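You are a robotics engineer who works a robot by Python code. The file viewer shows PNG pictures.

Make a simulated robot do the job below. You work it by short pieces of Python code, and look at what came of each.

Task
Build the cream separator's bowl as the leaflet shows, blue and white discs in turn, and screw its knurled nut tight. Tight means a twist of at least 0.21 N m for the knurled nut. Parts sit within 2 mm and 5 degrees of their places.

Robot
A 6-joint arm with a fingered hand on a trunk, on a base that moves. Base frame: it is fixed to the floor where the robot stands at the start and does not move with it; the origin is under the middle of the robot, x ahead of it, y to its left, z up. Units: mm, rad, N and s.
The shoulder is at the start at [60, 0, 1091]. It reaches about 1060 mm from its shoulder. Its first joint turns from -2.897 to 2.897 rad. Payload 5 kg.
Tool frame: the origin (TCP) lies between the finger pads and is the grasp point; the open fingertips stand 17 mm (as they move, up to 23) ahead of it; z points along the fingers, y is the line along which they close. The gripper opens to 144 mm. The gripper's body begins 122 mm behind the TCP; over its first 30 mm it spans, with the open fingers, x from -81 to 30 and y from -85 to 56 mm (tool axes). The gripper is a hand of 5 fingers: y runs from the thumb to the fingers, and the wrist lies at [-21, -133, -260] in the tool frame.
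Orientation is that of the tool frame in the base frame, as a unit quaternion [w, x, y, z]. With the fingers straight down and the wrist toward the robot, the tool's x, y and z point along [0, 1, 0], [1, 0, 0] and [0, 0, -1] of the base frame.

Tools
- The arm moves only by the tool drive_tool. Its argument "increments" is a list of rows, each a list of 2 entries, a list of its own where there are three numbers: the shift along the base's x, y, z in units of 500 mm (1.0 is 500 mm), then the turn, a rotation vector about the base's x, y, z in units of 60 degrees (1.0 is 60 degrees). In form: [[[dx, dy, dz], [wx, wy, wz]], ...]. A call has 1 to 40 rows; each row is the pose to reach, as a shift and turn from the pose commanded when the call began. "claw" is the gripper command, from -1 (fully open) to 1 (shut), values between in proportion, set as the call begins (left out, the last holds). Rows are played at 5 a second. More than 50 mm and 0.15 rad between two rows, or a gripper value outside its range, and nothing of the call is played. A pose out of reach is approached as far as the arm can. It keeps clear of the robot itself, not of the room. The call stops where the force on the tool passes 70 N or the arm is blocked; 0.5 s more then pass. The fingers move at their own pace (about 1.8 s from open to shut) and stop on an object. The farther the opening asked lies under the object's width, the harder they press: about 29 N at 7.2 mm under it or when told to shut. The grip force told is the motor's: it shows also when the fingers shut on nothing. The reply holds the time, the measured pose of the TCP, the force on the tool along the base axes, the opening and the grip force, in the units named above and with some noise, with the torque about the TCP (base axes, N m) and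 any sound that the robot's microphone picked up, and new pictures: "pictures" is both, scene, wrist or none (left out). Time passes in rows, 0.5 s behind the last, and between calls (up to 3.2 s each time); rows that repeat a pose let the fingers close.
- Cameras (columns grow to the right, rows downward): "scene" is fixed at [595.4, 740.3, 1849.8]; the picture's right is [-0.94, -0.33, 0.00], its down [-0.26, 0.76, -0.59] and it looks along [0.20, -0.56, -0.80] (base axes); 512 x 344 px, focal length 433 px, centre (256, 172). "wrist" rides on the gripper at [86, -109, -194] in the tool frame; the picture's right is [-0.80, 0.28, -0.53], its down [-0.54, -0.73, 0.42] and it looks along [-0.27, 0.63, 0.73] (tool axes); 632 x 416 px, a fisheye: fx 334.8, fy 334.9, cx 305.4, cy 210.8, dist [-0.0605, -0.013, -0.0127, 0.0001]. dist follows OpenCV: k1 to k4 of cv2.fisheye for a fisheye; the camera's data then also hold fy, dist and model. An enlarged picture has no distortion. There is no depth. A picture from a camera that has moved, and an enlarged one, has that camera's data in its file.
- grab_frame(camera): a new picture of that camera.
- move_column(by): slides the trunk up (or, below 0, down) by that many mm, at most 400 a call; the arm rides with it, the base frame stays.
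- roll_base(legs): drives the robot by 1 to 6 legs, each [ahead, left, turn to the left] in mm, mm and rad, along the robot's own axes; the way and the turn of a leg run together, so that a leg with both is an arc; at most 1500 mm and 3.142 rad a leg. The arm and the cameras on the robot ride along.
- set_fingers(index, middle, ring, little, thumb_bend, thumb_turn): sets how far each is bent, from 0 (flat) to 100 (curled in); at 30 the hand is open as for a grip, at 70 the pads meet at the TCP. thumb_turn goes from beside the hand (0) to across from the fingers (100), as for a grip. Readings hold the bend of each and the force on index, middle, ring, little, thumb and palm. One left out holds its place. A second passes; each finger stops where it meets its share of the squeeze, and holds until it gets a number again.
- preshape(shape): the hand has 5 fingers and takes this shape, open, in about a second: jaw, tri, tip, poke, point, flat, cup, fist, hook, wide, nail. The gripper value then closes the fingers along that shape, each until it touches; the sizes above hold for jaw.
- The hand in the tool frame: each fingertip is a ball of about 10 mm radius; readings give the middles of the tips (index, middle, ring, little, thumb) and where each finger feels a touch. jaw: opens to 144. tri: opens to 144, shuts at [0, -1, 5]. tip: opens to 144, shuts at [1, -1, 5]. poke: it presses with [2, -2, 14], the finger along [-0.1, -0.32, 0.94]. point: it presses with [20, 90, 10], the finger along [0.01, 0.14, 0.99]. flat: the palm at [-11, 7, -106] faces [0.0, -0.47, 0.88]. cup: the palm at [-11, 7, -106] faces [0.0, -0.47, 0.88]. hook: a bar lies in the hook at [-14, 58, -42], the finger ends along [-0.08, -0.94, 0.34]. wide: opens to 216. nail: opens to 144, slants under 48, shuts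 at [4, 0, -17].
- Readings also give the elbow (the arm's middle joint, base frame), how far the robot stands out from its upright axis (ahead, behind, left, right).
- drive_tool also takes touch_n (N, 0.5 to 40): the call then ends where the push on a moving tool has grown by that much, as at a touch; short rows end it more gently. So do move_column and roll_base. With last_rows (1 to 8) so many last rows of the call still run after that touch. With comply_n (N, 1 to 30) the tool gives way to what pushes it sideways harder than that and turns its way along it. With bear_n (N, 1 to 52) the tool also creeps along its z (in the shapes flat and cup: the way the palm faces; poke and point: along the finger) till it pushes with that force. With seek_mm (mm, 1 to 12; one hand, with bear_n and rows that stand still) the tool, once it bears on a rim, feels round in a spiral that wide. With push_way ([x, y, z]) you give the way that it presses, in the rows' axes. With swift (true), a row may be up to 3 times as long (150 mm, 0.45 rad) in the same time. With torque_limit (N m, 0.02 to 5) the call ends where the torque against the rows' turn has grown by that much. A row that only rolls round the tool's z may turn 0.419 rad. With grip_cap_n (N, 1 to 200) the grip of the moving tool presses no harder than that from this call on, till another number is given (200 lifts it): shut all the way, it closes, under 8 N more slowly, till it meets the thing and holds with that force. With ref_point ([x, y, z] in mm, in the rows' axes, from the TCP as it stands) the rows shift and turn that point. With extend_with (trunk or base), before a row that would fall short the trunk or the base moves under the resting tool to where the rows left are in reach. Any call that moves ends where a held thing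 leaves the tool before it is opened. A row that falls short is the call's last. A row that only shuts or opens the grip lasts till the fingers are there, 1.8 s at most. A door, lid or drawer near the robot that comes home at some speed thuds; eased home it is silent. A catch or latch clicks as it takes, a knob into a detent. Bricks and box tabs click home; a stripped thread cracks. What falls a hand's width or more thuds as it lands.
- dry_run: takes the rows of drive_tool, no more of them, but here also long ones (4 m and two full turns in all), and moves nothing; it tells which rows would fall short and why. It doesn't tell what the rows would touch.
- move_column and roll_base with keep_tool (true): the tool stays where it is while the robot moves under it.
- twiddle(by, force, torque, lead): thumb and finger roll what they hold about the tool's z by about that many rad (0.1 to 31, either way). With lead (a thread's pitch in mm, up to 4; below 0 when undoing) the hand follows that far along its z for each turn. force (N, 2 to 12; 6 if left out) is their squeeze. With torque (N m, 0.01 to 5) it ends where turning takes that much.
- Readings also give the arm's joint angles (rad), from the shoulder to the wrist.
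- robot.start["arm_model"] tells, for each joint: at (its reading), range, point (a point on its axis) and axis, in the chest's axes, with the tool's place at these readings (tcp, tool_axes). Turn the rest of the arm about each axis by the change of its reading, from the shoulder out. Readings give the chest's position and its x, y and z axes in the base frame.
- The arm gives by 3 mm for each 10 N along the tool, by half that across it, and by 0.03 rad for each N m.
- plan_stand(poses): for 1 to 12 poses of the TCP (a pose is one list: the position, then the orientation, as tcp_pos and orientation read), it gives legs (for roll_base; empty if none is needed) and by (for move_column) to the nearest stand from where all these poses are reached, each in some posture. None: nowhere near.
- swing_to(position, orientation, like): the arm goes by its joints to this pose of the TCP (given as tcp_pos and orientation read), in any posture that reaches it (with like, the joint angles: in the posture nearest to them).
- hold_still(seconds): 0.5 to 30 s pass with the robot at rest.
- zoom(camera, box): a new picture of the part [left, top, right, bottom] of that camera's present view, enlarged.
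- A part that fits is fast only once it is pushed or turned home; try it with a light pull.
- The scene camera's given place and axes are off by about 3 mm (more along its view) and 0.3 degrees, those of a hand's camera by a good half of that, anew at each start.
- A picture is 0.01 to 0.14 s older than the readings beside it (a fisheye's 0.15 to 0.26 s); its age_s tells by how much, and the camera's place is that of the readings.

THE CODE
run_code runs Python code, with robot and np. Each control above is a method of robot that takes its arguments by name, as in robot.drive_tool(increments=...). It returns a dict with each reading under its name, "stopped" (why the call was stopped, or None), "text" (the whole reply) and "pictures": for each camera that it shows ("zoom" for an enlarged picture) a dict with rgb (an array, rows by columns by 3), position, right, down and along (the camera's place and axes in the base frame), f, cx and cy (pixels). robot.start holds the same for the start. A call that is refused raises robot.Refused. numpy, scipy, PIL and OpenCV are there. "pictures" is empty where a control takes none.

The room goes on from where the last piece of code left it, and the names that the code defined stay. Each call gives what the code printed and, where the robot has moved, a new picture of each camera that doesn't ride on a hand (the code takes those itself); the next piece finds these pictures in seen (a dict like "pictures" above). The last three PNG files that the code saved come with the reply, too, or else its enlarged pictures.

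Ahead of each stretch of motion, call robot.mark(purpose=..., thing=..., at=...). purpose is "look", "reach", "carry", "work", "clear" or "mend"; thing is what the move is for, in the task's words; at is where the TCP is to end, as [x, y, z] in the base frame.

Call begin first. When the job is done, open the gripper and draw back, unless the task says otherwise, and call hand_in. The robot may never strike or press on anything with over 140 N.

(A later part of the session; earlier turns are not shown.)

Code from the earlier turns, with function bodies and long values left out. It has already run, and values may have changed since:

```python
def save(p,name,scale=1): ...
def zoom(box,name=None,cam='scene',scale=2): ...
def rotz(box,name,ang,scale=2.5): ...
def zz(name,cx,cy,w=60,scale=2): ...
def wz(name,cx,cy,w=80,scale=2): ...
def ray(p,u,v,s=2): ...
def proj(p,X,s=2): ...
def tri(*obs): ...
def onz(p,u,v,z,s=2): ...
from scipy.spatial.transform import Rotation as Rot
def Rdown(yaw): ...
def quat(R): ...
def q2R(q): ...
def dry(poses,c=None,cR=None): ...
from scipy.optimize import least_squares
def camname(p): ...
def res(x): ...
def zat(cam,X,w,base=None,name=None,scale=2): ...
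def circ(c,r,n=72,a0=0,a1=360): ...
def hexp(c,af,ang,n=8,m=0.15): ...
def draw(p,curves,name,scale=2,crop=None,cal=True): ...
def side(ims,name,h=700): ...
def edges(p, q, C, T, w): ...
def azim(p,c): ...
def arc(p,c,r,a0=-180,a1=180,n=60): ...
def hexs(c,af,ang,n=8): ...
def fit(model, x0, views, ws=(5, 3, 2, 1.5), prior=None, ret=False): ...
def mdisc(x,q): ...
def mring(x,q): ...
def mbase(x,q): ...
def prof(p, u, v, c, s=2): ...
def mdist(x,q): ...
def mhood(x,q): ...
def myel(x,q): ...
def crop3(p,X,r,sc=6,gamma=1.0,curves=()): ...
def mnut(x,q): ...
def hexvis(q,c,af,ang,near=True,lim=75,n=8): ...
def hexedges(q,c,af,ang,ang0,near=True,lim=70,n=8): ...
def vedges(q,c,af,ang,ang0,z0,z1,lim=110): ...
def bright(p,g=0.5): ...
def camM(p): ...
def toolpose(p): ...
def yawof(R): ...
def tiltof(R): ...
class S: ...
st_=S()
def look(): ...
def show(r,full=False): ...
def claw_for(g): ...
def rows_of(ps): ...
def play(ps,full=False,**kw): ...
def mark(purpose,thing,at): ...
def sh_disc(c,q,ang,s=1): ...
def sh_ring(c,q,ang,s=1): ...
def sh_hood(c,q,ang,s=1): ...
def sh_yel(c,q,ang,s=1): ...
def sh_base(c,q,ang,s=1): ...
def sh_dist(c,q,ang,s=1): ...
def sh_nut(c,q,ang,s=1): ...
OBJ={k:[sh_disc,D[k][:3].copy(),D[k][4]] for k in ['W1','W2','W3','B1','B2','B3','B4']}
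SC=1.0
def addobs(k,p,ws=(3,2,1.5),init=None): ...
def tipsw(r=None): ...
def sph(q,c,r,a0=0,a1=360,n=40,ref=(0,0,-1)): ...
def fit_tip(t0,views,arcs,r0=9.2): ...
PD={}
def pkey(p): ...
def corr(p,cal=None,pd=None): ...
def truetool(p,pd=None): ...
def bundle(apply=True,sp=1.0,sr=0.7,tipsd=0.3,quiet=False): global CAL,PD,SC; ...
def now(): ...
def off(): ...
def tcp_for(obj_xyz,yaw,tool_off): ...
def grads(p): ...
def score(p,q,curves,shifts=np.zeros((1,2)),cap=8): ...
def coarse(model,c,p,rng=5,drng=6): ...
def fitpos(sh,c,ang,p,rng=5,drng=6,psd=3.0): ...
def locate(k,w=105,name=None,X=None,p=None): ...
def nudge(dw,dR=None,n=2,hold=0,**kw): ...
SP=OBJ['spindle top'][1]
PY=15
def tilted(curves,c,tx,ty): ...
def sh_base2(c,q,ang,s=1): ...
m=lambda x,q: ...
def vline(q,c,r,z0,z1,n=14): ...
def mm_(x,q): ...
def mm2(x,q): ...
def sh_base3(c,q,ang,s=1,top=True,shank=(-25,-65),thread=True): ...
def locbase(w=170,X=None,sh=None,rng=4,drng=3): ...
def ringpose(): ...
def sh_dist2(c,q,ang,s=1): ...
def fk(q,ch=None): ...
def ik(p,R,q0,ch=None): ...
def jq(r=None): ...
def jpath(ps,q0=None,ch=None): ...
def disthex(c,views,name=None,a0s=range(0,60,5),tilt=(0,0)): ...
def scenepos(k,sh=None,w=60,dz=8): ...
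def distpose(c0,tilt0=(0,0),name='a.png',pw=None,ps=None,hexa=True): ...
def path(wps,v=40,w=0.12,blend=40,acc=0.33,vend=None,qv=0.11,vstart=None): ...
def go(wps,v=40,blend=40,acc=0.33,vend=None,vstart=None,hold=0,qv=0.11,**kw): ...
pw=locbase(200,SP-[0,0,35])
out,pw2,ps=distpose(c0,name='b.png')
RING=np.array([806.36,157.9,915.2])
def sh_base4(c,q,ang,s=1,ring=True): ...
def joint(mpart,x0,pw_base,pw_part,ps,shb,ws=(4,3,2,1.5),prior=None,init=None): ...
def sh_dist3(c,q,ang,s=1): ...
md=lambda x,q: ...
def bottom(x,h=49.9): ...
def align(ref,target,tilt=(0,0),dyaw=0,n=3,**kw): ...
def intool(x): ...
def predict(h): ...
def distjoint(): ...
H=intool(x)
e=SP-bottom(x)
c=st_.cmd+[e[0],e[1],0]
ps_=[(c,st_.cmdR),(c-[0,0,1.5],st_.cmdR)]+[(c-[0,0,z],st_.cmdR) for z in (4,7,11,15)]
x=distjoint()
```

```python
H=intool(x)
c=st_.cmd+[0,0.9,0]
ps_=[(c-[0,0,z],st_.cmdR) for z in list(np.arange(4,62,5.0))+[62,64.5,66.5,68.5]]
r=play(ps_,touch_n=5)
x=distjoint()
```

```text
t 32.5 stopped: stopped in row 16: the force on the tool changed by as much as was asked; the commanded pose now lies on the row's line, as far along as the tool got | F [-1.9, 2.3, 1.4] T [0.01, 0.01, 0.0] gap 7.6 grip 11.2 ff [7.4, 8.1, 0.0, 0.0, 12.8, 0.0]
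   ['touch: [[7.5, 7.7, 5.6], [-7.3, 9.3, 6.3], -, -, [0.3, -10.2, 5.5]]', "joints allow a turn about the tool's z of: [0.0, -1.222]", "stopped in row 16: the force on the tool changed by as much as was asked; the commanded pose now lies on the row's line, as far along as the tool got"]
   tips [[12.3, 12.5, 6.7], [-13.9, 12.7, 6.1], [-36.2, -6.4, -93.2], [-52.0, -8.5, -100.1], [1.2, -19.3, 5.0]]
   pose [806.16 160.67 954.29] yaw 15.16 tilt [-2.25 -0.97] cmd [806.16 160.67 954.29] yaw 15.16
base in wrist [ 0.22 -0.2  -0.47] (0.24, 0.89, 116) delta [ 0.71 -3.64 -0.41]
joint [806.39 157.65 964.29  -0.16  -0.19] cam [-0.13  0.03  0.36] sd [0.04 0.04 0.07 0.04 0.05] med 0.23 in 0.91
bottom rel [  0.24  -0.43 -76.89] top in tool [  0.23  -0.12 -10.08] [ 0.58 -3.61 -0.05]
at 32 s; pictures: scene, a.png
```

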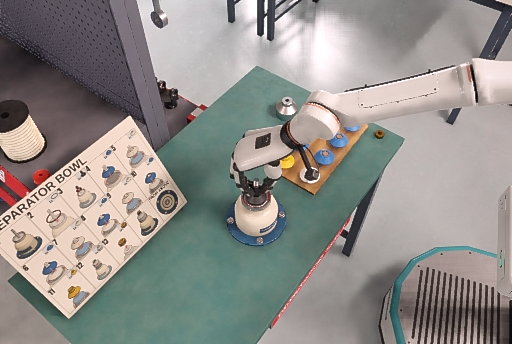

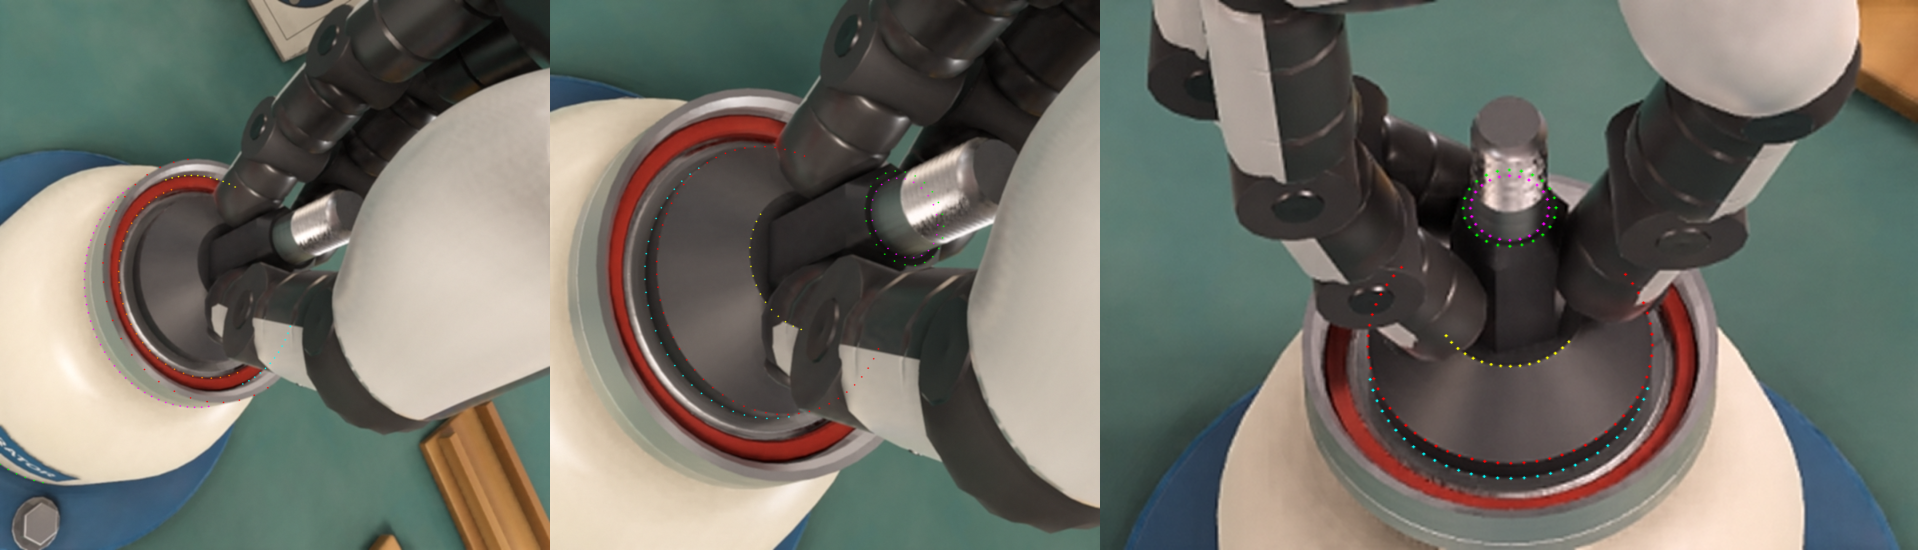

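```python
st_.cmd=np.array([c[0],c[1],953.6]); st_.cmdR=ps_[-1][1]
def play(ps,full=False,**kw):
    o0=st_.pos-st_.cmd; start=(st_.cmd.copy(),st_.cmdR)
    r=robot.drive_tool(increments=rows_of(ps),**kw)
    if r['stopped'] or kw.get('bear_n') or kw.get('comply_n'):
        look(); m=st_.pos-o0
        if r['stopped'] and "row's line" in r['stopped']:
            pp=[start]+list(ps); best=(1e9,)
            for (a,Ra),(b,Rb) in zip(pp[:-1],pp[1:]):
                t=np.clip((m-a)@(b-a)/max((b-a)@(b-a),1e-9),0,1); dd=np.linalg.norm(a+t*(b-a)-m)
                if dd<best[0]: best=(dd,a+t*(b-a),Rot.from_rotvec(t*(Rb*Ra.inv()).as_rotvec())*Ra)
            st_.cmd,st_.cmdR=best[1],best[2]
        else: st_.cmd,st_.cmdR=m,st_.R
    else: st_.cmd,st_.cmdR=np.array(ps[-1][0],float),ps[-1][1]
    show(r,full); return r
mark('clear','black distributor',now()[0])
r=nudge([0,0,0],n=1,claw=claw_for(72))
pw=locbase(200,SP-[0,0,35],sh=sh_base4,rng=3,drng=1.5)
pw2=zat('wrist',SP-[0,0,50],130,st_.W); ps=zat('scene',SP-[0,0,50],60)
x=joint(md,[SP[0],SP[1],964.4,0,0],pw,pw2,ps,sh_base4); DC=x[:3].copy(); print(DC-SP)
HA=disthex(DC,[pw2,ps],'a.png')
```

```text
t 34.5 stopped: None | F [0.1, 0.0, 0.8] T [0.02, 0.05, 0.02] gap 72.0 grip 0.1 ff [0.0, 0.0, 0.0, 0.0, 0.0, 0.0]
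   ['mean force: [-0.42, 0.25, 0.6]', "joints allow a turn about the tool's z of: [0.0, -1.222]"]
   tips [[12.5, 46.2, 6.6], [-13.8, 46.3, 6.0], [-36.2, -9.7, -79.4], [-51.8, -12.7, -87.5], [0.2, -48.0, 3.5]]
   pose [806.51 160.15 953.86] yaw 15.17 tilt [-2.29 -0.99] cmd [805.12 159.79 953.6 ] yaw 15.01
base in wrist [ 0.12 -0.07  0.07] (0.25, 0.89, 114) delta [ 0.46 -3.53 -0.12]
joint [806.22 157.6  964.26  -0.12  -0.22] cam [-0.04  0.01  0.01] sd [0.04 0.04 0.07 0.03 0.04] med 0.24 in 0.86
[ -0.09  -0.34 -27.02]
hex [(75, 36.0, 30), (73, 36.1, 35), (64, 36.1, 40), (46, 3.0, 5)]
at 35 s; pictures: scene, a.png
```

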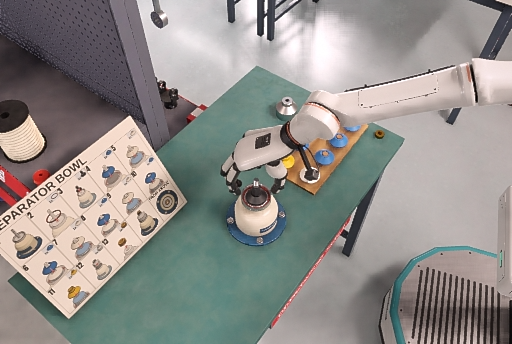

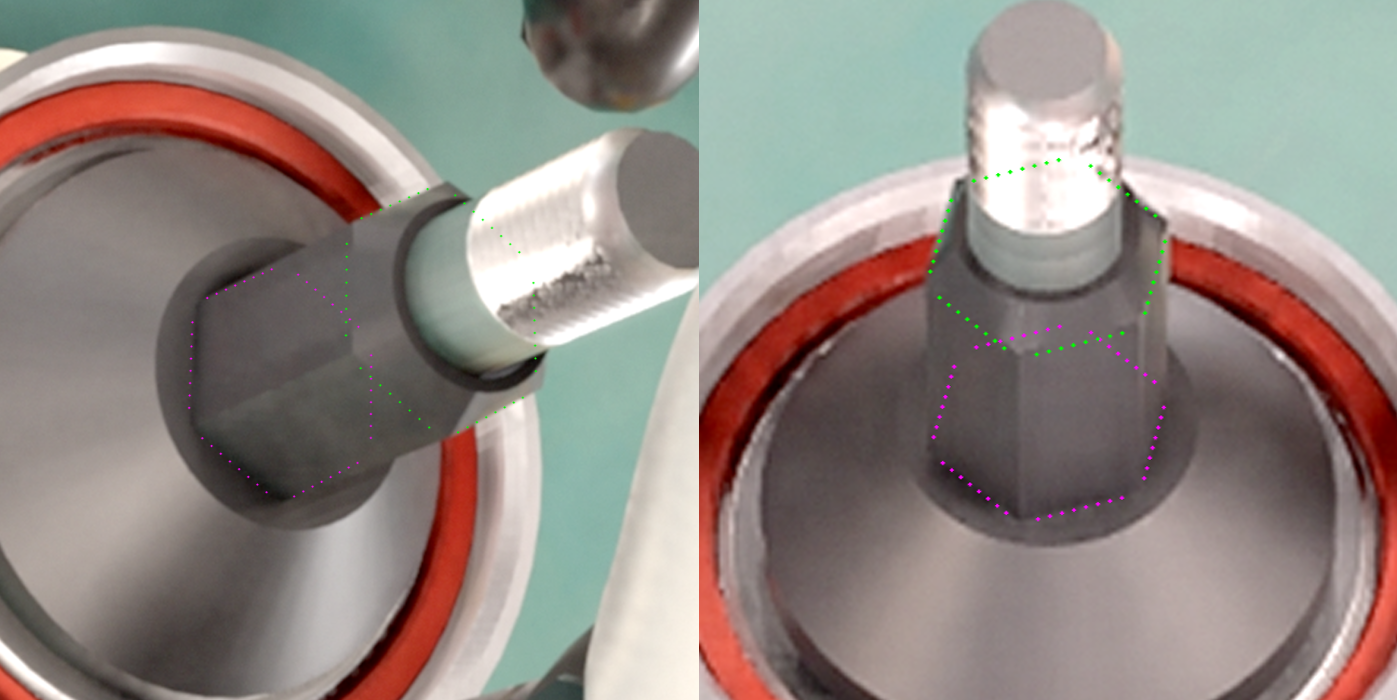

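```python
def pickyaw(k,lo=-26):
    return (OBJ[k][2]-(HA-PY)-lo)%60+lo
def disc_tcp(k,yaw):
    c=OBJ[k][1].copy(); c[2]=839.5-16.6; return tcp_for(c,yaw,[-0.3,0.6,5.0])
k='B1'; gy=pickyaw(k); tg=disc_tcp(k,gy); print(gy,tg)
oB=np.array([0.5,-1.5,0.3])
mark('reach','blue disc',tg)
r=go([(np.array([st_.cmd[0],st_.cmd[1],1040]),Rdown(PY)),((745,30,1025),Rdown(10)),(tg-oB+[0,0,135],Rdown(gy))],blend=30,claw=claw_for(70))
st_.delta=np.array([0.5,-2,0])
d,p=locate(k,90,name='a.png'); PD[pkey(p)][:3]-=d; print(now()[0],off(),'err',now()[0]-tg)
ch=np.array(st_.last['chest position'])
for X,y in [((806,158,1090),15),((847,-262,900),0),((847,-262,1000),0),((535,-266,815),0)]: print(ik(np.array(X,float),Rdown(y),jq(),ch-[0,0,135]))
```

```text
3.42371419131198 [ 677.67 -103.84  827.9 ]
13 rows; q5 min 0.47
t 37.6 stopped: None | F [-0.7, -0.4, 0.1] T [0.02, 0.01, -0.03] gap 69.9 grip 0.0 ff [0.0, 0.1, 0.1, 0.0, 0.0, 0.0]
   ["joints allow a turn about the tool's z of: [0.0, -1.745]"]
   tips [[11.7, 44.3, 5.8], [-13.4, 45.3, 6.0], [-36.2, -9.7, -79.4], [-52.0, -12.7, -87.5], [0.1, -46.3, 3.9]]
   pose [ 676.64 -101.8   964.76] yaw 3.40 tilt [0.2  0.08] cmd [ 677.17 -102.34  962.6 ] yaw 3.42
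locate B1 [-1.03  0.73  0.01] (0.22, 0.99, 73)
[ 678.17 -104.53  964.76] [ 1.   -2.19  2.16] err [  0.5   -0.69 136.86]
(array([-0.16,  0.62,  0.72, -0.32,  1.36, -0.49]), np.float64(7.746169299892575e-05))
(array([ 0.41,  0.89,  0.75,  0.02,  1.08, -0.81]), np.float64(6.837283418232822e-05))
(array([ 0.41,  1.06,  0.21, -0.19,  1.51, -0.85]), np.float64(3.7489740147985904))
(array([ 0.7 ,  0.17,  2.07,  0.69,  0.63, -1.53]), np.float64(2.7627133809702703e-05))
at 38 s; pictures: scene, a.png
```

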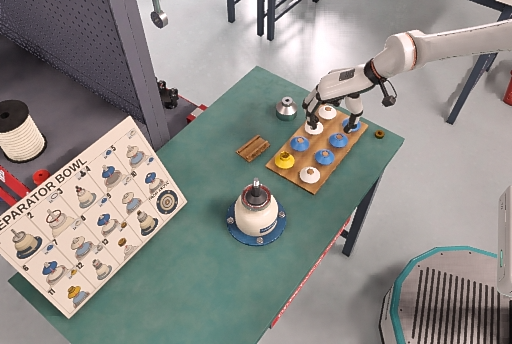

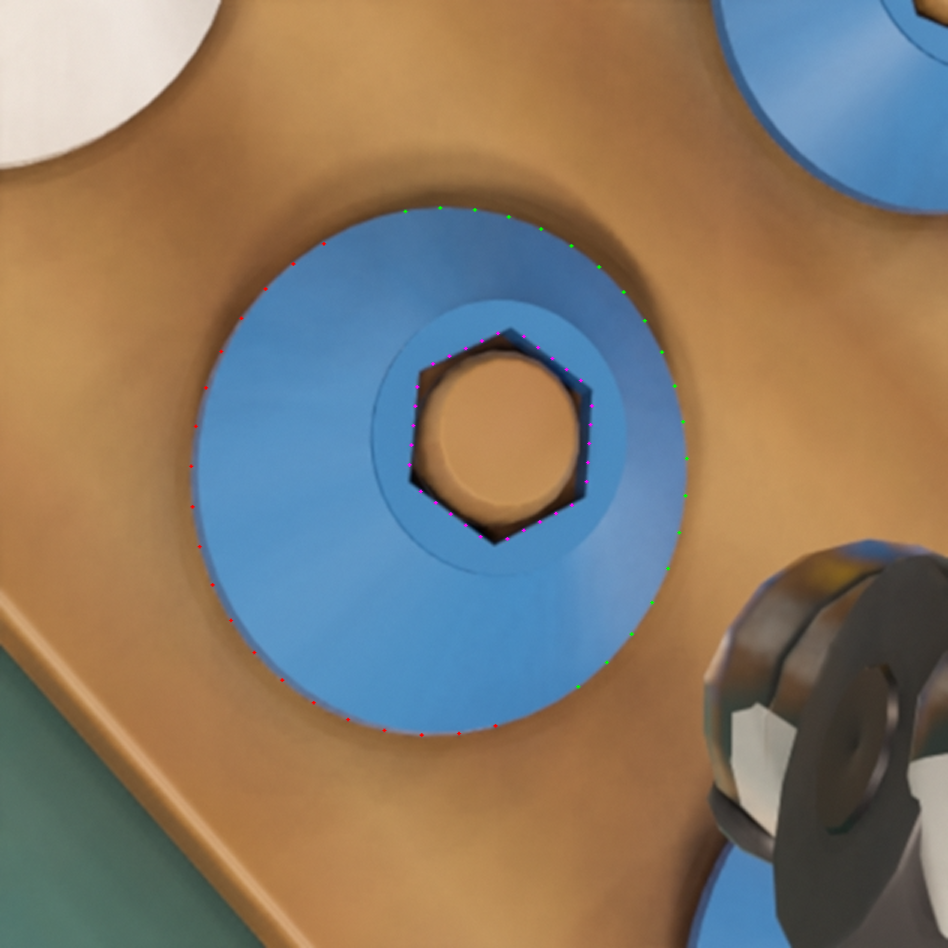

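```python
r=robot.move_column(by=-136); st_.cmd=st_.cmd+[0,0,-136]; show(r); print(r['chest position'],r['joint angles'])
def grasp_err(k,w=125,want=(-0.3,0.6,5.0-16.6)):
    sh,c,ang=OBJ[k]; d,p=locate(k,w); tp,tR=now(); it=tR.inv().apply(c+d-tp)
    PD[pkey(p)][:3]-=d; now(); e=tR.apply(it-want); print('top in tool',it,'move',e,'off',off()); return e,p
e,p=grasp_err(k)
ps=zat('scene',OBJ[k][1]-[0,0,10],60); T=now()[0]+now()[1].apply(np.array(st_.last['fingertips']))
side([draw(v,[C for C,t in sh_disc(OBJ[k][1],corr(v),OBJ[k][2],SC)]+[sph(corr(v),t,9.5)[0] for t in (T[0],T[1],T[4])],None) for v in (p,ps)],'a.png')
```

```text
t 39.8 stopped: None | F [0.8, 0.5, -0.6] T [-0.03, 0.01, 0.01] gap 69.9 grip 0.0 ff [0.0, 0.2, 0.0, 0.0, 0.0, 0.0]
   tips [[11.7, 44.3, 5.8], [-13.4, 45.3, 6.0], [-36.2, -9.7, -79.4], [-52.0, -12.7, -87.5], [0.1, -46.3, 3.9]]
   pose [ 676.47 -103.4   828.6 ] yaw 3.37 tilt [0.1  0.03] cmd [ 677.17 -102.34  826.6 ] yaw 3.42
[1.2, 0.3, 957.3] [0.269, 0.29, 0.0, 1.868, 0.386, 0.476, -0.857]
locate B1 [ 0.63 -1.23 -1.83] (0.21, 0.96, 73)
top in tool [ 0.75  0.96 -9.08] move [ 0.29  1.08 -2.52] off [ 0.2  -2.56  3.82]
at 40 s; pictures: scene, a.png
```

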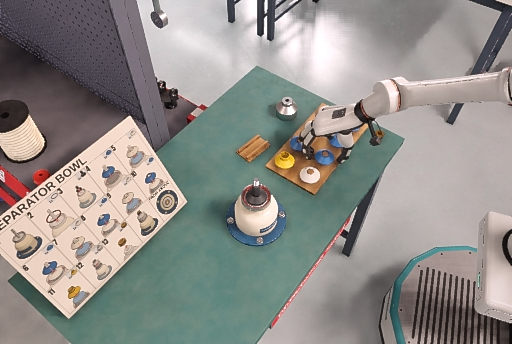

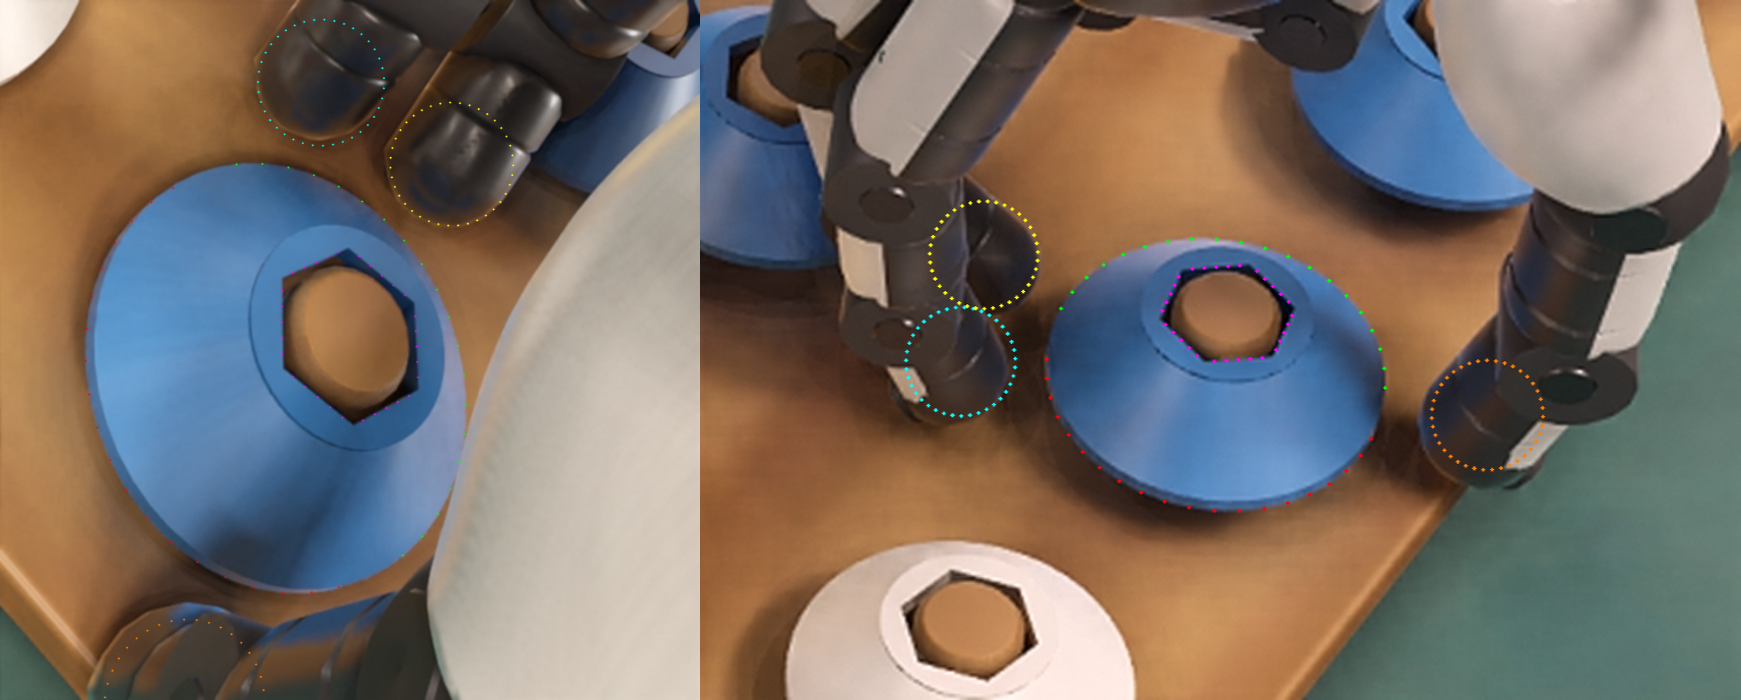

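```python
r=nudge(e*[1,1,0.9],n=1,hold=5,claw=1,grip_cap_n=8)
def sh_disc2(c,q,ang,s=1): return [hexs(c,20.8,ang,6),arc(q,c-[0,0,15.13],29.36,95,265,24),arc(q,c-[0,0,18.14],29.36,-85,85,30)]
def mdisc(x,q): return tilted(sh_disc2(x[:3],q,x[5]),x[:3],x[3],x[4])
def held(k,model=None,name='a.png',x0=None):
    model=model or mdisc; sh,c,ang=OBJ[k]; now(); p=zat('wrist',c-[0,0,10],125,st_.W)
    c1=fitpos(sh,c,ang,p,4,3)[0]
    x,s_=fit(model,[*c1,0,0,ang],[p],ws=(5,4,3,2,1.5),prior=lambda x:(x[:3]-c1)/2)
    h=intool(x); print('held',x,s_,'in tool',h[0])
    ps=zat('scene',c-[0,0,10],60)
    side([draw(p,[C for C,T in model(x,corr(p))],None),draw(ps,[],None)],name); return h
H=held(k)
```

```text
t 41.7 stopped: None | F [0.1, 1.3, 1.8] T [0.0, -0.01, 0.0] gap 51.3 grip 7.8 ff [5.1, 3.6, 0.1, 0.1, 7.7, 0.1]
   ['mean force: [0.01, 0.0, 1.48]', 'touch: [[11.8, 28.1, 7.7], [-10.0, 26.0, 5.0], -, -, [1.7, -30.7, 3.8]]', "joints allow a turn about the tool's z of: [0.0, -1.745]"]
   tips [[11.9, 33.9, 6.3], [-12.3, 34.0, 5.6], [-35.2, -9.6, -85.7], [-51.0, -10.0, -93.6], [-0.1, -38.9, 3.5]]
   pose [ 676.87 -101.69  827.82] yaw 3.42 tilt [0.16 0.08] cmd [ 677.46 -101.26  824.33] yaw 3.42
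held [ 678.4  -104.29  841.12    0.87    0.32   24.75] (0.24, 0.93, 81) in tool [ -1.11   0.55 -11.48]
at 42 s; pictures: scene, a.png
```

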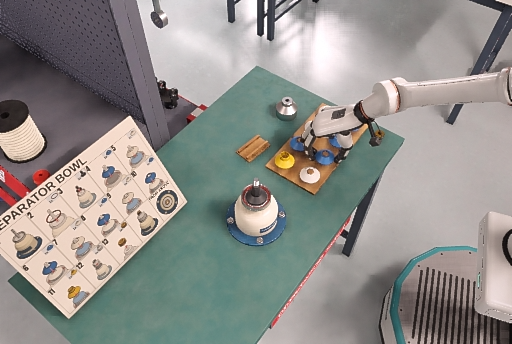

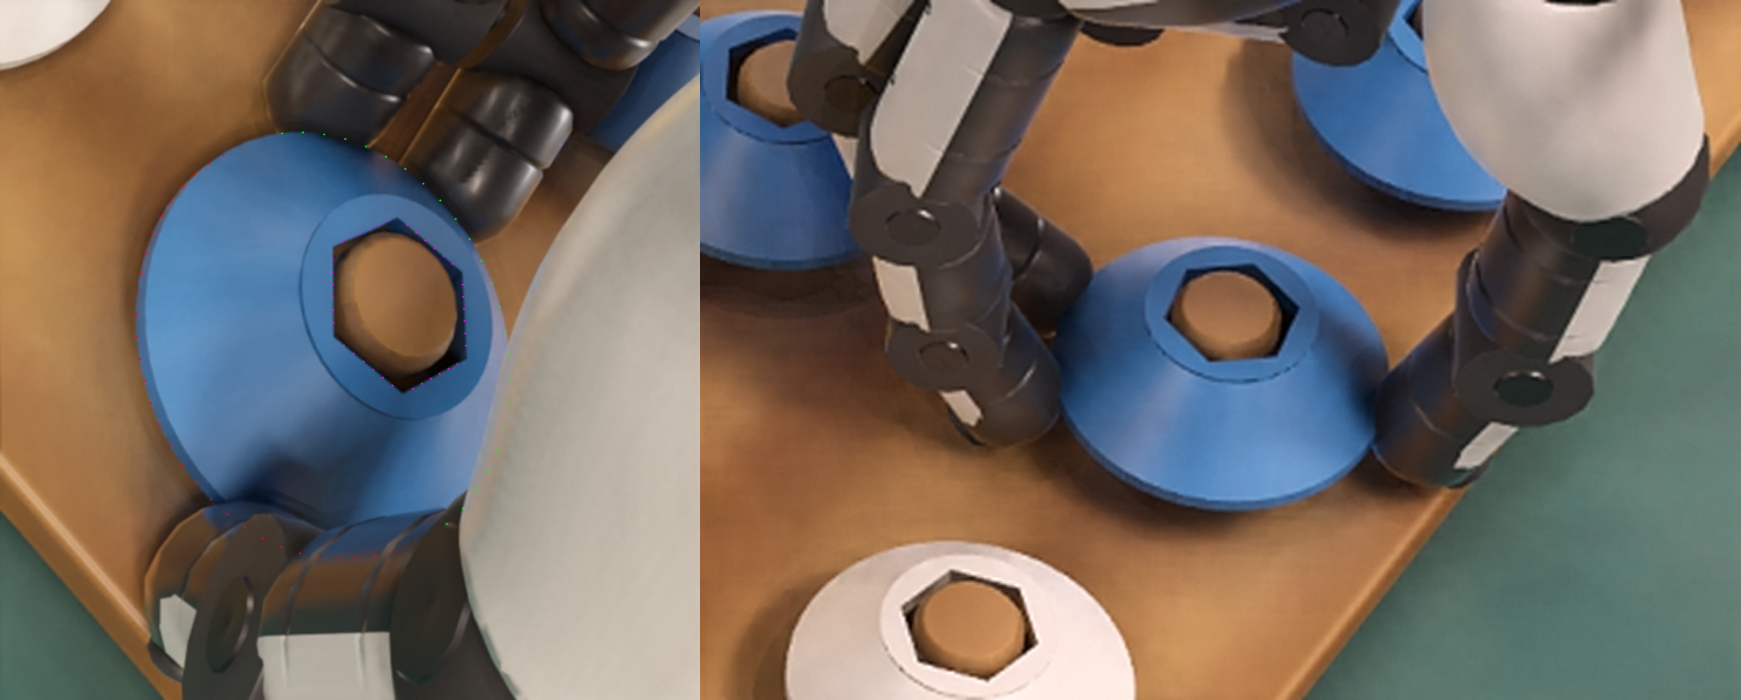

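```python
oS=np.array([1.0,-3.0,0.5])
def place_pose(H,top,hexang):
    # tool pose that puts the held part upright with its top at `top`, hexagon at hexang (nearest to the place yaw)
    best=None
    for j in range(-6,7):
        R=Rot.from_euler('z',hexang+60*j,degrees=True)*H[1].inv(); dv=abs((yawof(R)-PY+180)%360-180)
        if best is None or dv<best[0]: best=(dv,R)
    R=best[1]; return np.array(top)-R.apply(H[0]),R
def carry(thing,H,ztop,zend,via=None,ztr=1032,vend=0.2):
    p,R=place_pose(H,[DC[0],DC[1],ztop],HA); mark('carry',thing,p+[0,0,zend-ztop]); p=p-oS; c=st_.cmd; R0=st_.cmdR
    mid=lambda t:Rot.from_rotvec(t*(R*R0.inv()).as_rotvec())*R0
    u=(c-p)[:2]; u/=np.linalg.norm(u)
    return go([(c+[0,0,70],R0),((p[0]+u[0]*110,p[1]+u[1]*110,ztr),mid(0.8)),((p[0],p[1],ztr),R),(p,R)],blend=30,vend=vend,vstart=0.2)
def discjoint(model=None,name='a.png',shb=None,first=False,zoomw=125,ws=(6,4,3,2,1.5)):
    model=model or mdisc; shb=shb or sh_base4
    pw=locbase(200,SP-[0,0,50],sh=shb,rng=5 if first else 3,drng=3 if first else 1.5); x0=predict(H)
    pw2=zat('wrist',x0[:3]-[0,0,12],zoomw,st_.W); ps=zat('scene',x0[:3]-[0,0,12],60)
    # start from the scene camera's own fit, across its view
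    cs=coarse(lambda c,q:model(np.r_[c,x0[3:]],q),x0[:3],ps,2.5,0); dd=cs-x0[:3]; x0[:3]+=dd; PD[pkey(pw)][:3]+=dd
    x=joint(model,x0,pw,pw2,ps,shb,ws=ws)
    print('top rel',x[:3]-DC,'tilt',x[3:5],'hex err %.1f'%((x[5]-HA+30)%60-30),'in tool',intool(x)[0],'off',off())
    side([draw(pw,[C for C,T in shb(SP,corr(pw),0)],None),draw(pw2,[C for C,T in model(x,corr(pw2))],None),draw(ps,[C for C,T in model(x,corr(ps))],None)],name,550)
    return x
r=carry('blue disc',H,1004,949)
st_.delta=np.array([0.5,-3.3,-0.5])
x=discjoint(first=True)
```

```text
16 rows; q5 min 0.46
t 45.4 stopped: None | F [-0.1, 0.4, 0.9] T [-0.02, -0.02, -0.01] gap 49.4 grip 8.3 ff [4.3, 3.5, 0.1, 0.1, 7.7, 0.0]
   ['touch: [[10.1, 26.9, 5.8], [-10.2, 25.1, 5.1], -, -, [1.0, -29.8, 3.9]]', "joints allow a turn about the tool's z of: [1.222, -0.873]"]
   tips [[13.3, 33.8, 6.1], [-12.3, 34.0, 5.6], [-35.9, -7.3, -91.7], [-51.4, -8.8, -99.7], [0.0, -37.6, 4.2]]
   pose [804.24 161.54 993.55] yaw 14.77 tilt [-0.59 -0.3 ] cmd [804.51 161.42 992.01] yaw 14.68
base in wrist [ 0.84 -0.96 -1.08] (0.27, 0.83, 139) delta [-0.34 -2.34  0.58]
joint [ 803.98  158.54 1005.95   -0.41   -0.7    36.21] cam [0.21 0.14 0.37] sd [0.03 0.04 0.07 0.06 0.06 0.25] med 0.23 in 0.90
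top rel [-2.24  0.94 41.69] tilt [-0.41 -0.7 ] hex err 0.2 in tool [ -0.86  -0.02 -11.44] off [-0.67 -2.17  2.5 ]
at 45 s; pictures: scene, a.png
```

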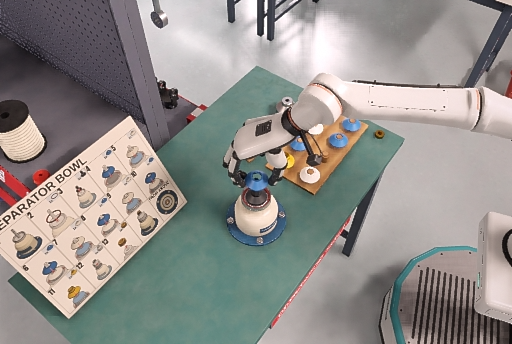

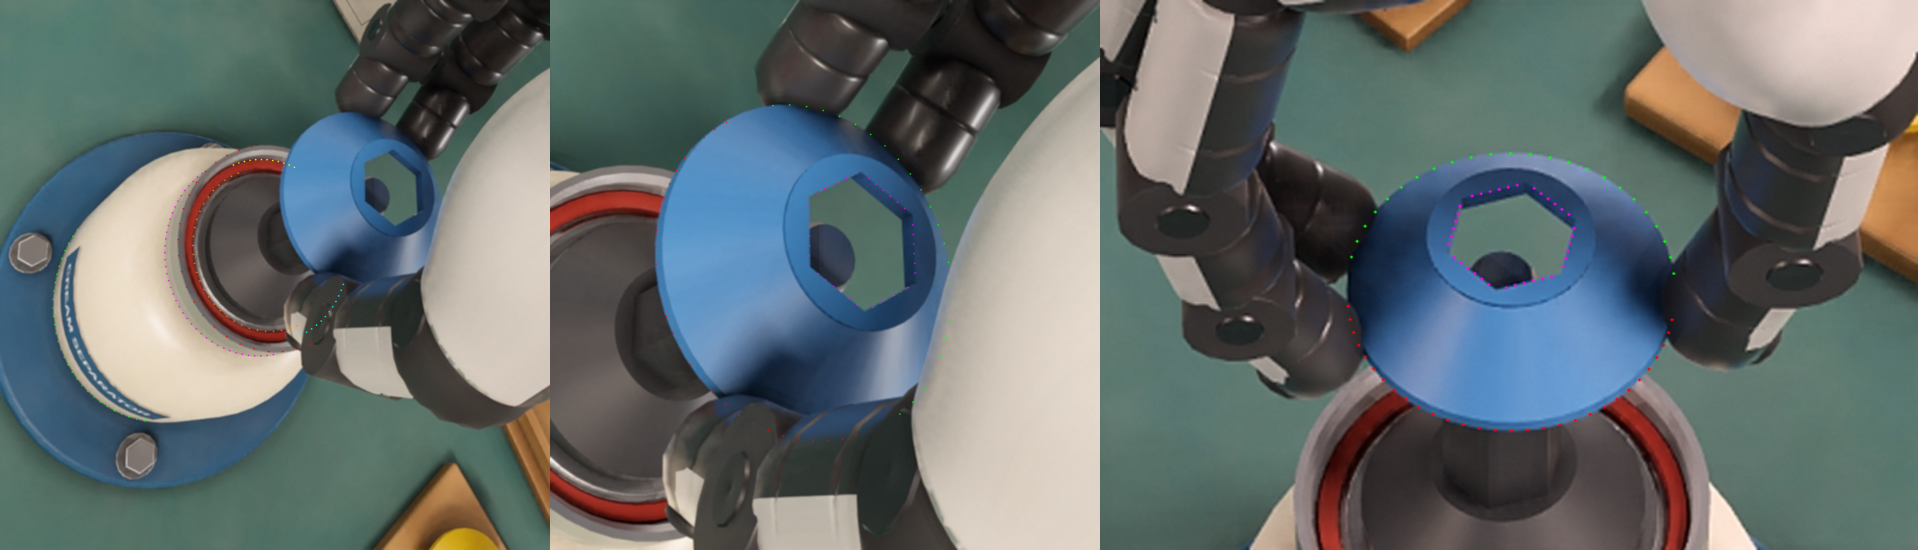

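```python
def sh_disc2(c,q,ang,s=1):
    return [hexedges(q,c,20.8,ang,round(ang/3)*3,True,100,6),hexedges(q,c-[0,0,3.0],20.8,ang,round(ang/3)*3,False,65,6),arc(q,c-[0,0,15.13],29.36,95,265,24),arc(q,c-[0,0,18.14],29.36,-85,85,30)]
def mk_disc(q0s,a0):
    # fixed choice of edges, so that the number of points stays the same in a fit
    def m_(x,q):
        c=x[:3]; az=m_.az.setdefault(tuple(np.round(q['position'],0)),azim(q,c)); C,T=hexs(c,20.8,x[5],6); C2,_=hexs(c-[0,0,3.0],20.8,x[5],6)
        dv=np.repeat([abs((a0+30+60*i-az+180)%360-180) for i in range(6)],6)
        return tilted([(C[dv<100],T[dv<100]),(C2[dv>115],T[dv>115]),arc(q,c-[0,0,15.13],29.36,95,265,24),arc(q,c-[0,0,18.14],29.36,-85,85,30)],c,x[3],x[4])
    m_.az={}; return m_
def herr(x): return (x[5]-HA+30)%60-30
def step_to(x,ztop,zs,**kw):
    # centre, level and turn the held part in the first rows, then go on down
    tp,tR=now(); dR=Rot.from_euler('z',-herr(x),degrees=True)*Rot.from_rotvec(np.radians([-x[3],-x[4],0]))
    dv=np.array([DC[0],DC[1],x[2]])+dR.apply(tp-x[:3])-tp; print('shift',dv,'turn',np.degrees(dR.as_rotvec()))
    ps_=[(st_.cmd+dv*t-[0,0,(x[2]-ztop)*f],Rot.from_rotvec(dR.as_rotvec()*t)*st_.cmdR) for t,f in zs]
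    return play(ps_,**kw)
H=intool(x)
r=step_to(x,DC[2]+5.5,[(0.7,0.08),(1,0.28),(1,0.56),(1,0.82),(1,0.96),(1,1)])
x=discjoint(mk_disc(None,predict(H)[5]))
```

```text
shift [ 2.1  -0.86  0.01] turn [ 0.41  0.7  -0.21]
t 46.9 stopped: None | F [-0.2, -0.4, -0.3] T [0.0, 0.02, -0.01] gap 49.4 grip 8.2 ff [4.2, 3.5, 0.0, 0.0, 7.8, 0.0]
   ['touch: [[9.7, 26.9, 5.5], [-10.1, 25.2, 4.9], -, -, [1.6, -29.7, 4.1]]', "joints allow a turn about the tool's z of: [1.222, -0.873]"]
   tips [[13.3, 33.8, 6.1], [-12.3, 34.0, 5.6], [-35.9, -7.3, -91.7], [-51.4, -8.8, -99.7], [0.0, -37.6, 4.2]]
   pose [805.32 160.89 957.41] yaw 14.28 tilt [-0.2   0.13] cmd [806.61 160.57 955.82] yaw 14.47
base in wrist [-2.07  1.36  0.11] (0.25, 0.89, 115) delta [ 1.67 -3.66  0.84]
joint [807.4  156.49 969.03  -0.06  -0.07  35.24] cam [ 0.2  -0.23 -0.28] sd [0.03 0.04 0.08 0.07 0.07 0.36] med 0.24 in 0.89
top rel [ 1.18 -1.11  4.77] tilt [-0.06 -0.07] hex err -0.8 in tool [ -0.81   0.07 -11.23] off [ 0.5  -3.35  1.97]
at 47 s; pictures: scene, a.png
```

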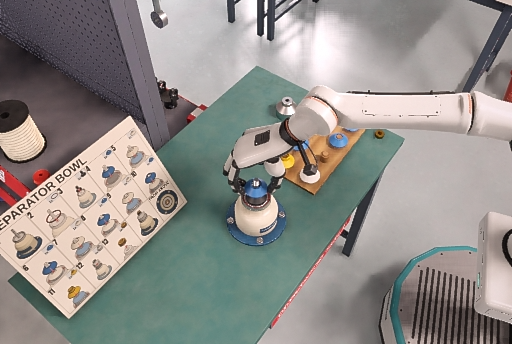

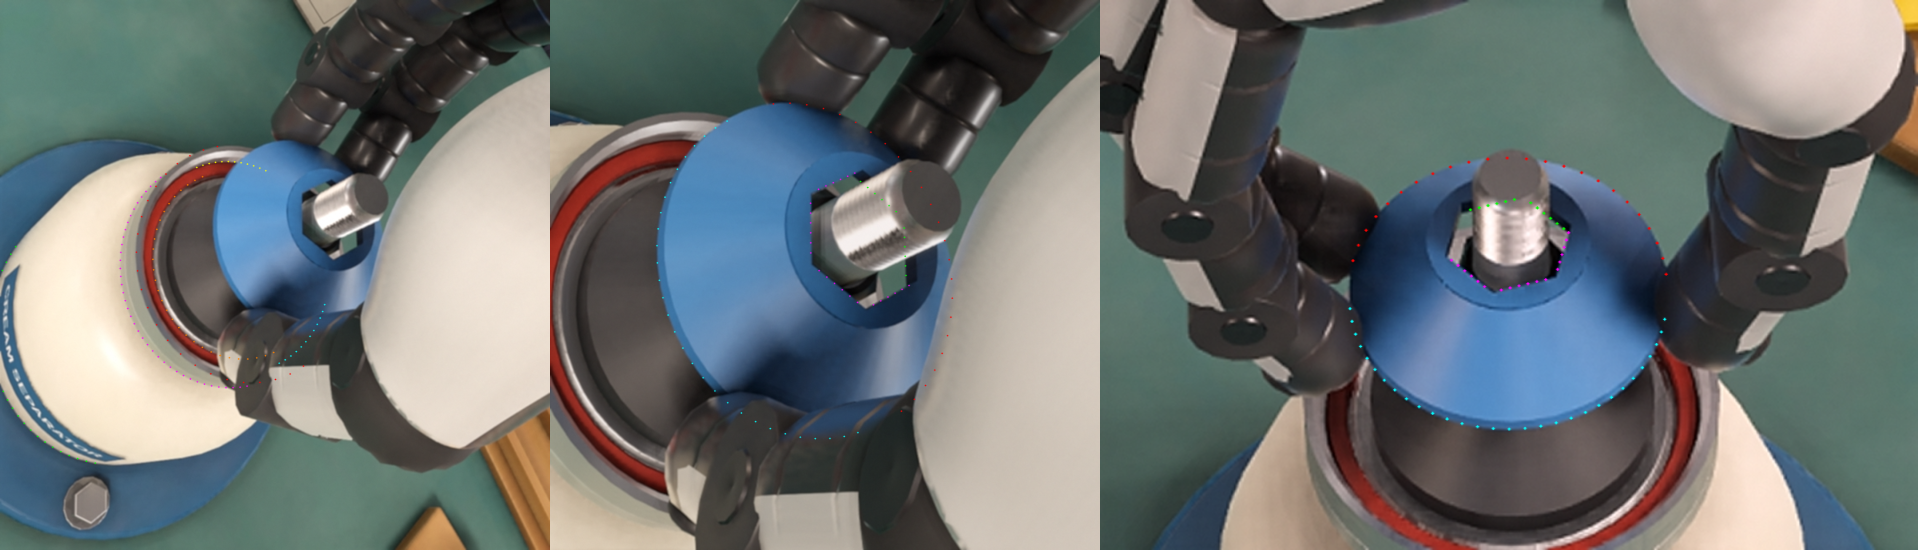

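```python
H=intool(x)
r=step_to(x,949.7,[(1,0.03),(1,0.13),(1,0.28),(1,0.45),(1,0.65),(1,0.85),(1,1)],touch_n=3.5)
x=discjoint(mk_disc(None,predict(H)[5]))
```

```text
shift [-1.2   1.12  0.  ] turn [0.06 0.07 0.76]
t 48.7 stopped: None | F [-0.8, 0.1, 0.4] T [0.01, -0.02, 0.04] gap 49.8 grip 7.7 ff [5.3, 3.7, 0.1, 0.0, 8.2, 0.0]
   ['touch: [[10.5, 27.8, 5.4], [-8.7, 26.8, 5.4], -, -, [1.9, -29.2, 4.1]]', "joints allow a turn about the tool's z of: [1.396, -0.873]"]
   tips [[12.4, 33.8, 6.0], [-12.3, 34.0, 5.6], [-35.9, -5.5, -92.5], [-51.4, -8.8, -99.7], [1.0, -37.8, 3.4]]
   pose [805.56 161.74 937.61] yaw 15.25 tilt [0.13 0.39] cmd [805.41 161.68 936.49] yaw 15.23
base in wrist [ 0.18 -1.02 -0.85] (0.22, 0.88, 97) delta [ 1.61 -2.65  1.23]
joint [806.94 158.32 950.27   0.43   0.59  36.84] cam [ 1.14 -0.08 -1.04] sd [0.05 0.05 0.09 0.06 0.07 0.32] med 0.36 in 0.88
top rel [  0.72   0.72 -13.98] tilt [0.43 0.59] hex err 0.8 in tool [ -0.43  -0.67 -12.64] off [ 1.98 -2.74  1.13]
at 49 s; pictures: scene, a.png
```

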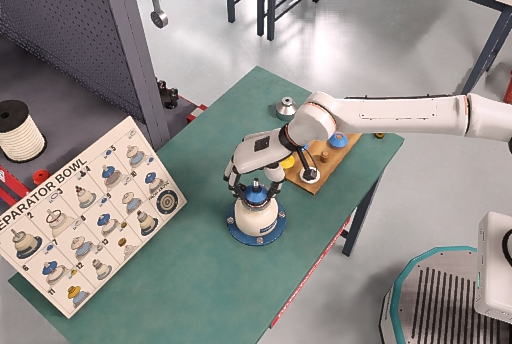

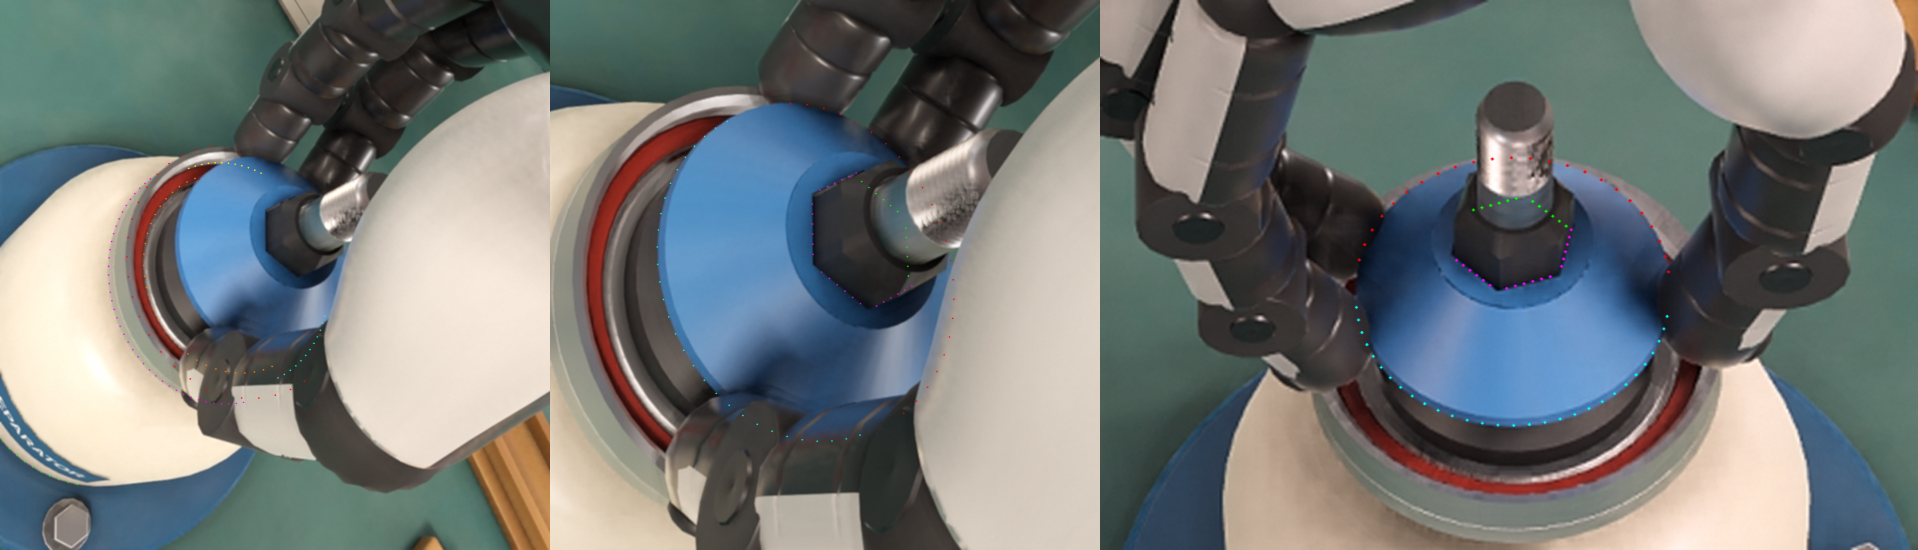

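```python
def seated(zguess,name='a.png',model=None,rngz=3):
    pw=locbase(200,SP-[0,0,50],sh=sh_base4,rng=3,drng=1.5)
    pw2=zat('wrist',np.array([DC[0],DC[1],zguess-10]),125,st_.W); ps=zat('scene',np.array([DC[0],DC[1],zguess-5]),60)
    model=model or mk_disc(None,HA); zs=np.arange(zguess-rngz,zguess+rngz+14,0.4)
    sc=[sum(score(v,corr(v),model(np.array([DC[0],DC[1],z,0,0,HA]),corr(v)))[0] for v in (pw2,ps)) for z in zs]
    z=zs[int(np.argmax(sc))]
    x=joint(model,[DC[0],DC[1],z,0,0,HA],pw,pw2,ps,sh_base4,ws=(3,2,1.5))
    print('seat: top',x[:3],'tilt',x[3:5],'hex',x[5])
    side([draw(pw2,[C for C,T in model(x,corr(pw2))],None),draw(ps,[C for C,T in model(x,corr(ps))],None)],name,750); return x
mark('clear','blue disc',now()[0])
r=nudge([0,0,0],n=1,claw=claw_for(70))
xs1=seated(935.5)
```

```text
t 50.4 stopped: None | F [-0.5, 0.1, 0.4] T [0.01, -0.02, 0.0] gap 69.9 grip 0.2 ff [0.0, 0.0, 0.1, 0.0, 0.1, 0.1]
   ['mean force: [0.07, 0.24, 0.08]', "joints allow a turn about the tool's z of: [1.396, -0.873]"]
   tips [[12.2, 45.2, 6.6], [-12.5, 45.2, 5.7], [-33.8, -9.9, -81.3], [-51.1, -13.0, -87.3], [0.7, -46.7, 3.7]]
   pose [805.48 161.62 937.49] yaw 15.24 tilt [0.1  0.41] cmd [805.41 161.68 936.49] yaw 15.23
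base in wrist [ 0.63 -0.11 -0.53] (0.25, 0.92, 107) delta [ 1.2  -2.69  0.54]
joint [806.83 158.   935.79   0.     0.2   36.55] cam [-0.06  0.01  0.06] sd [0.04 0.04 0.07 0.06 0.06 0.38] med 0.24 in 0.92
seat: top [806.83 158.   935.79] tilt [0.  0.2] hex 36.55143014211473
at 50 s; pictures: scene, a.png
```

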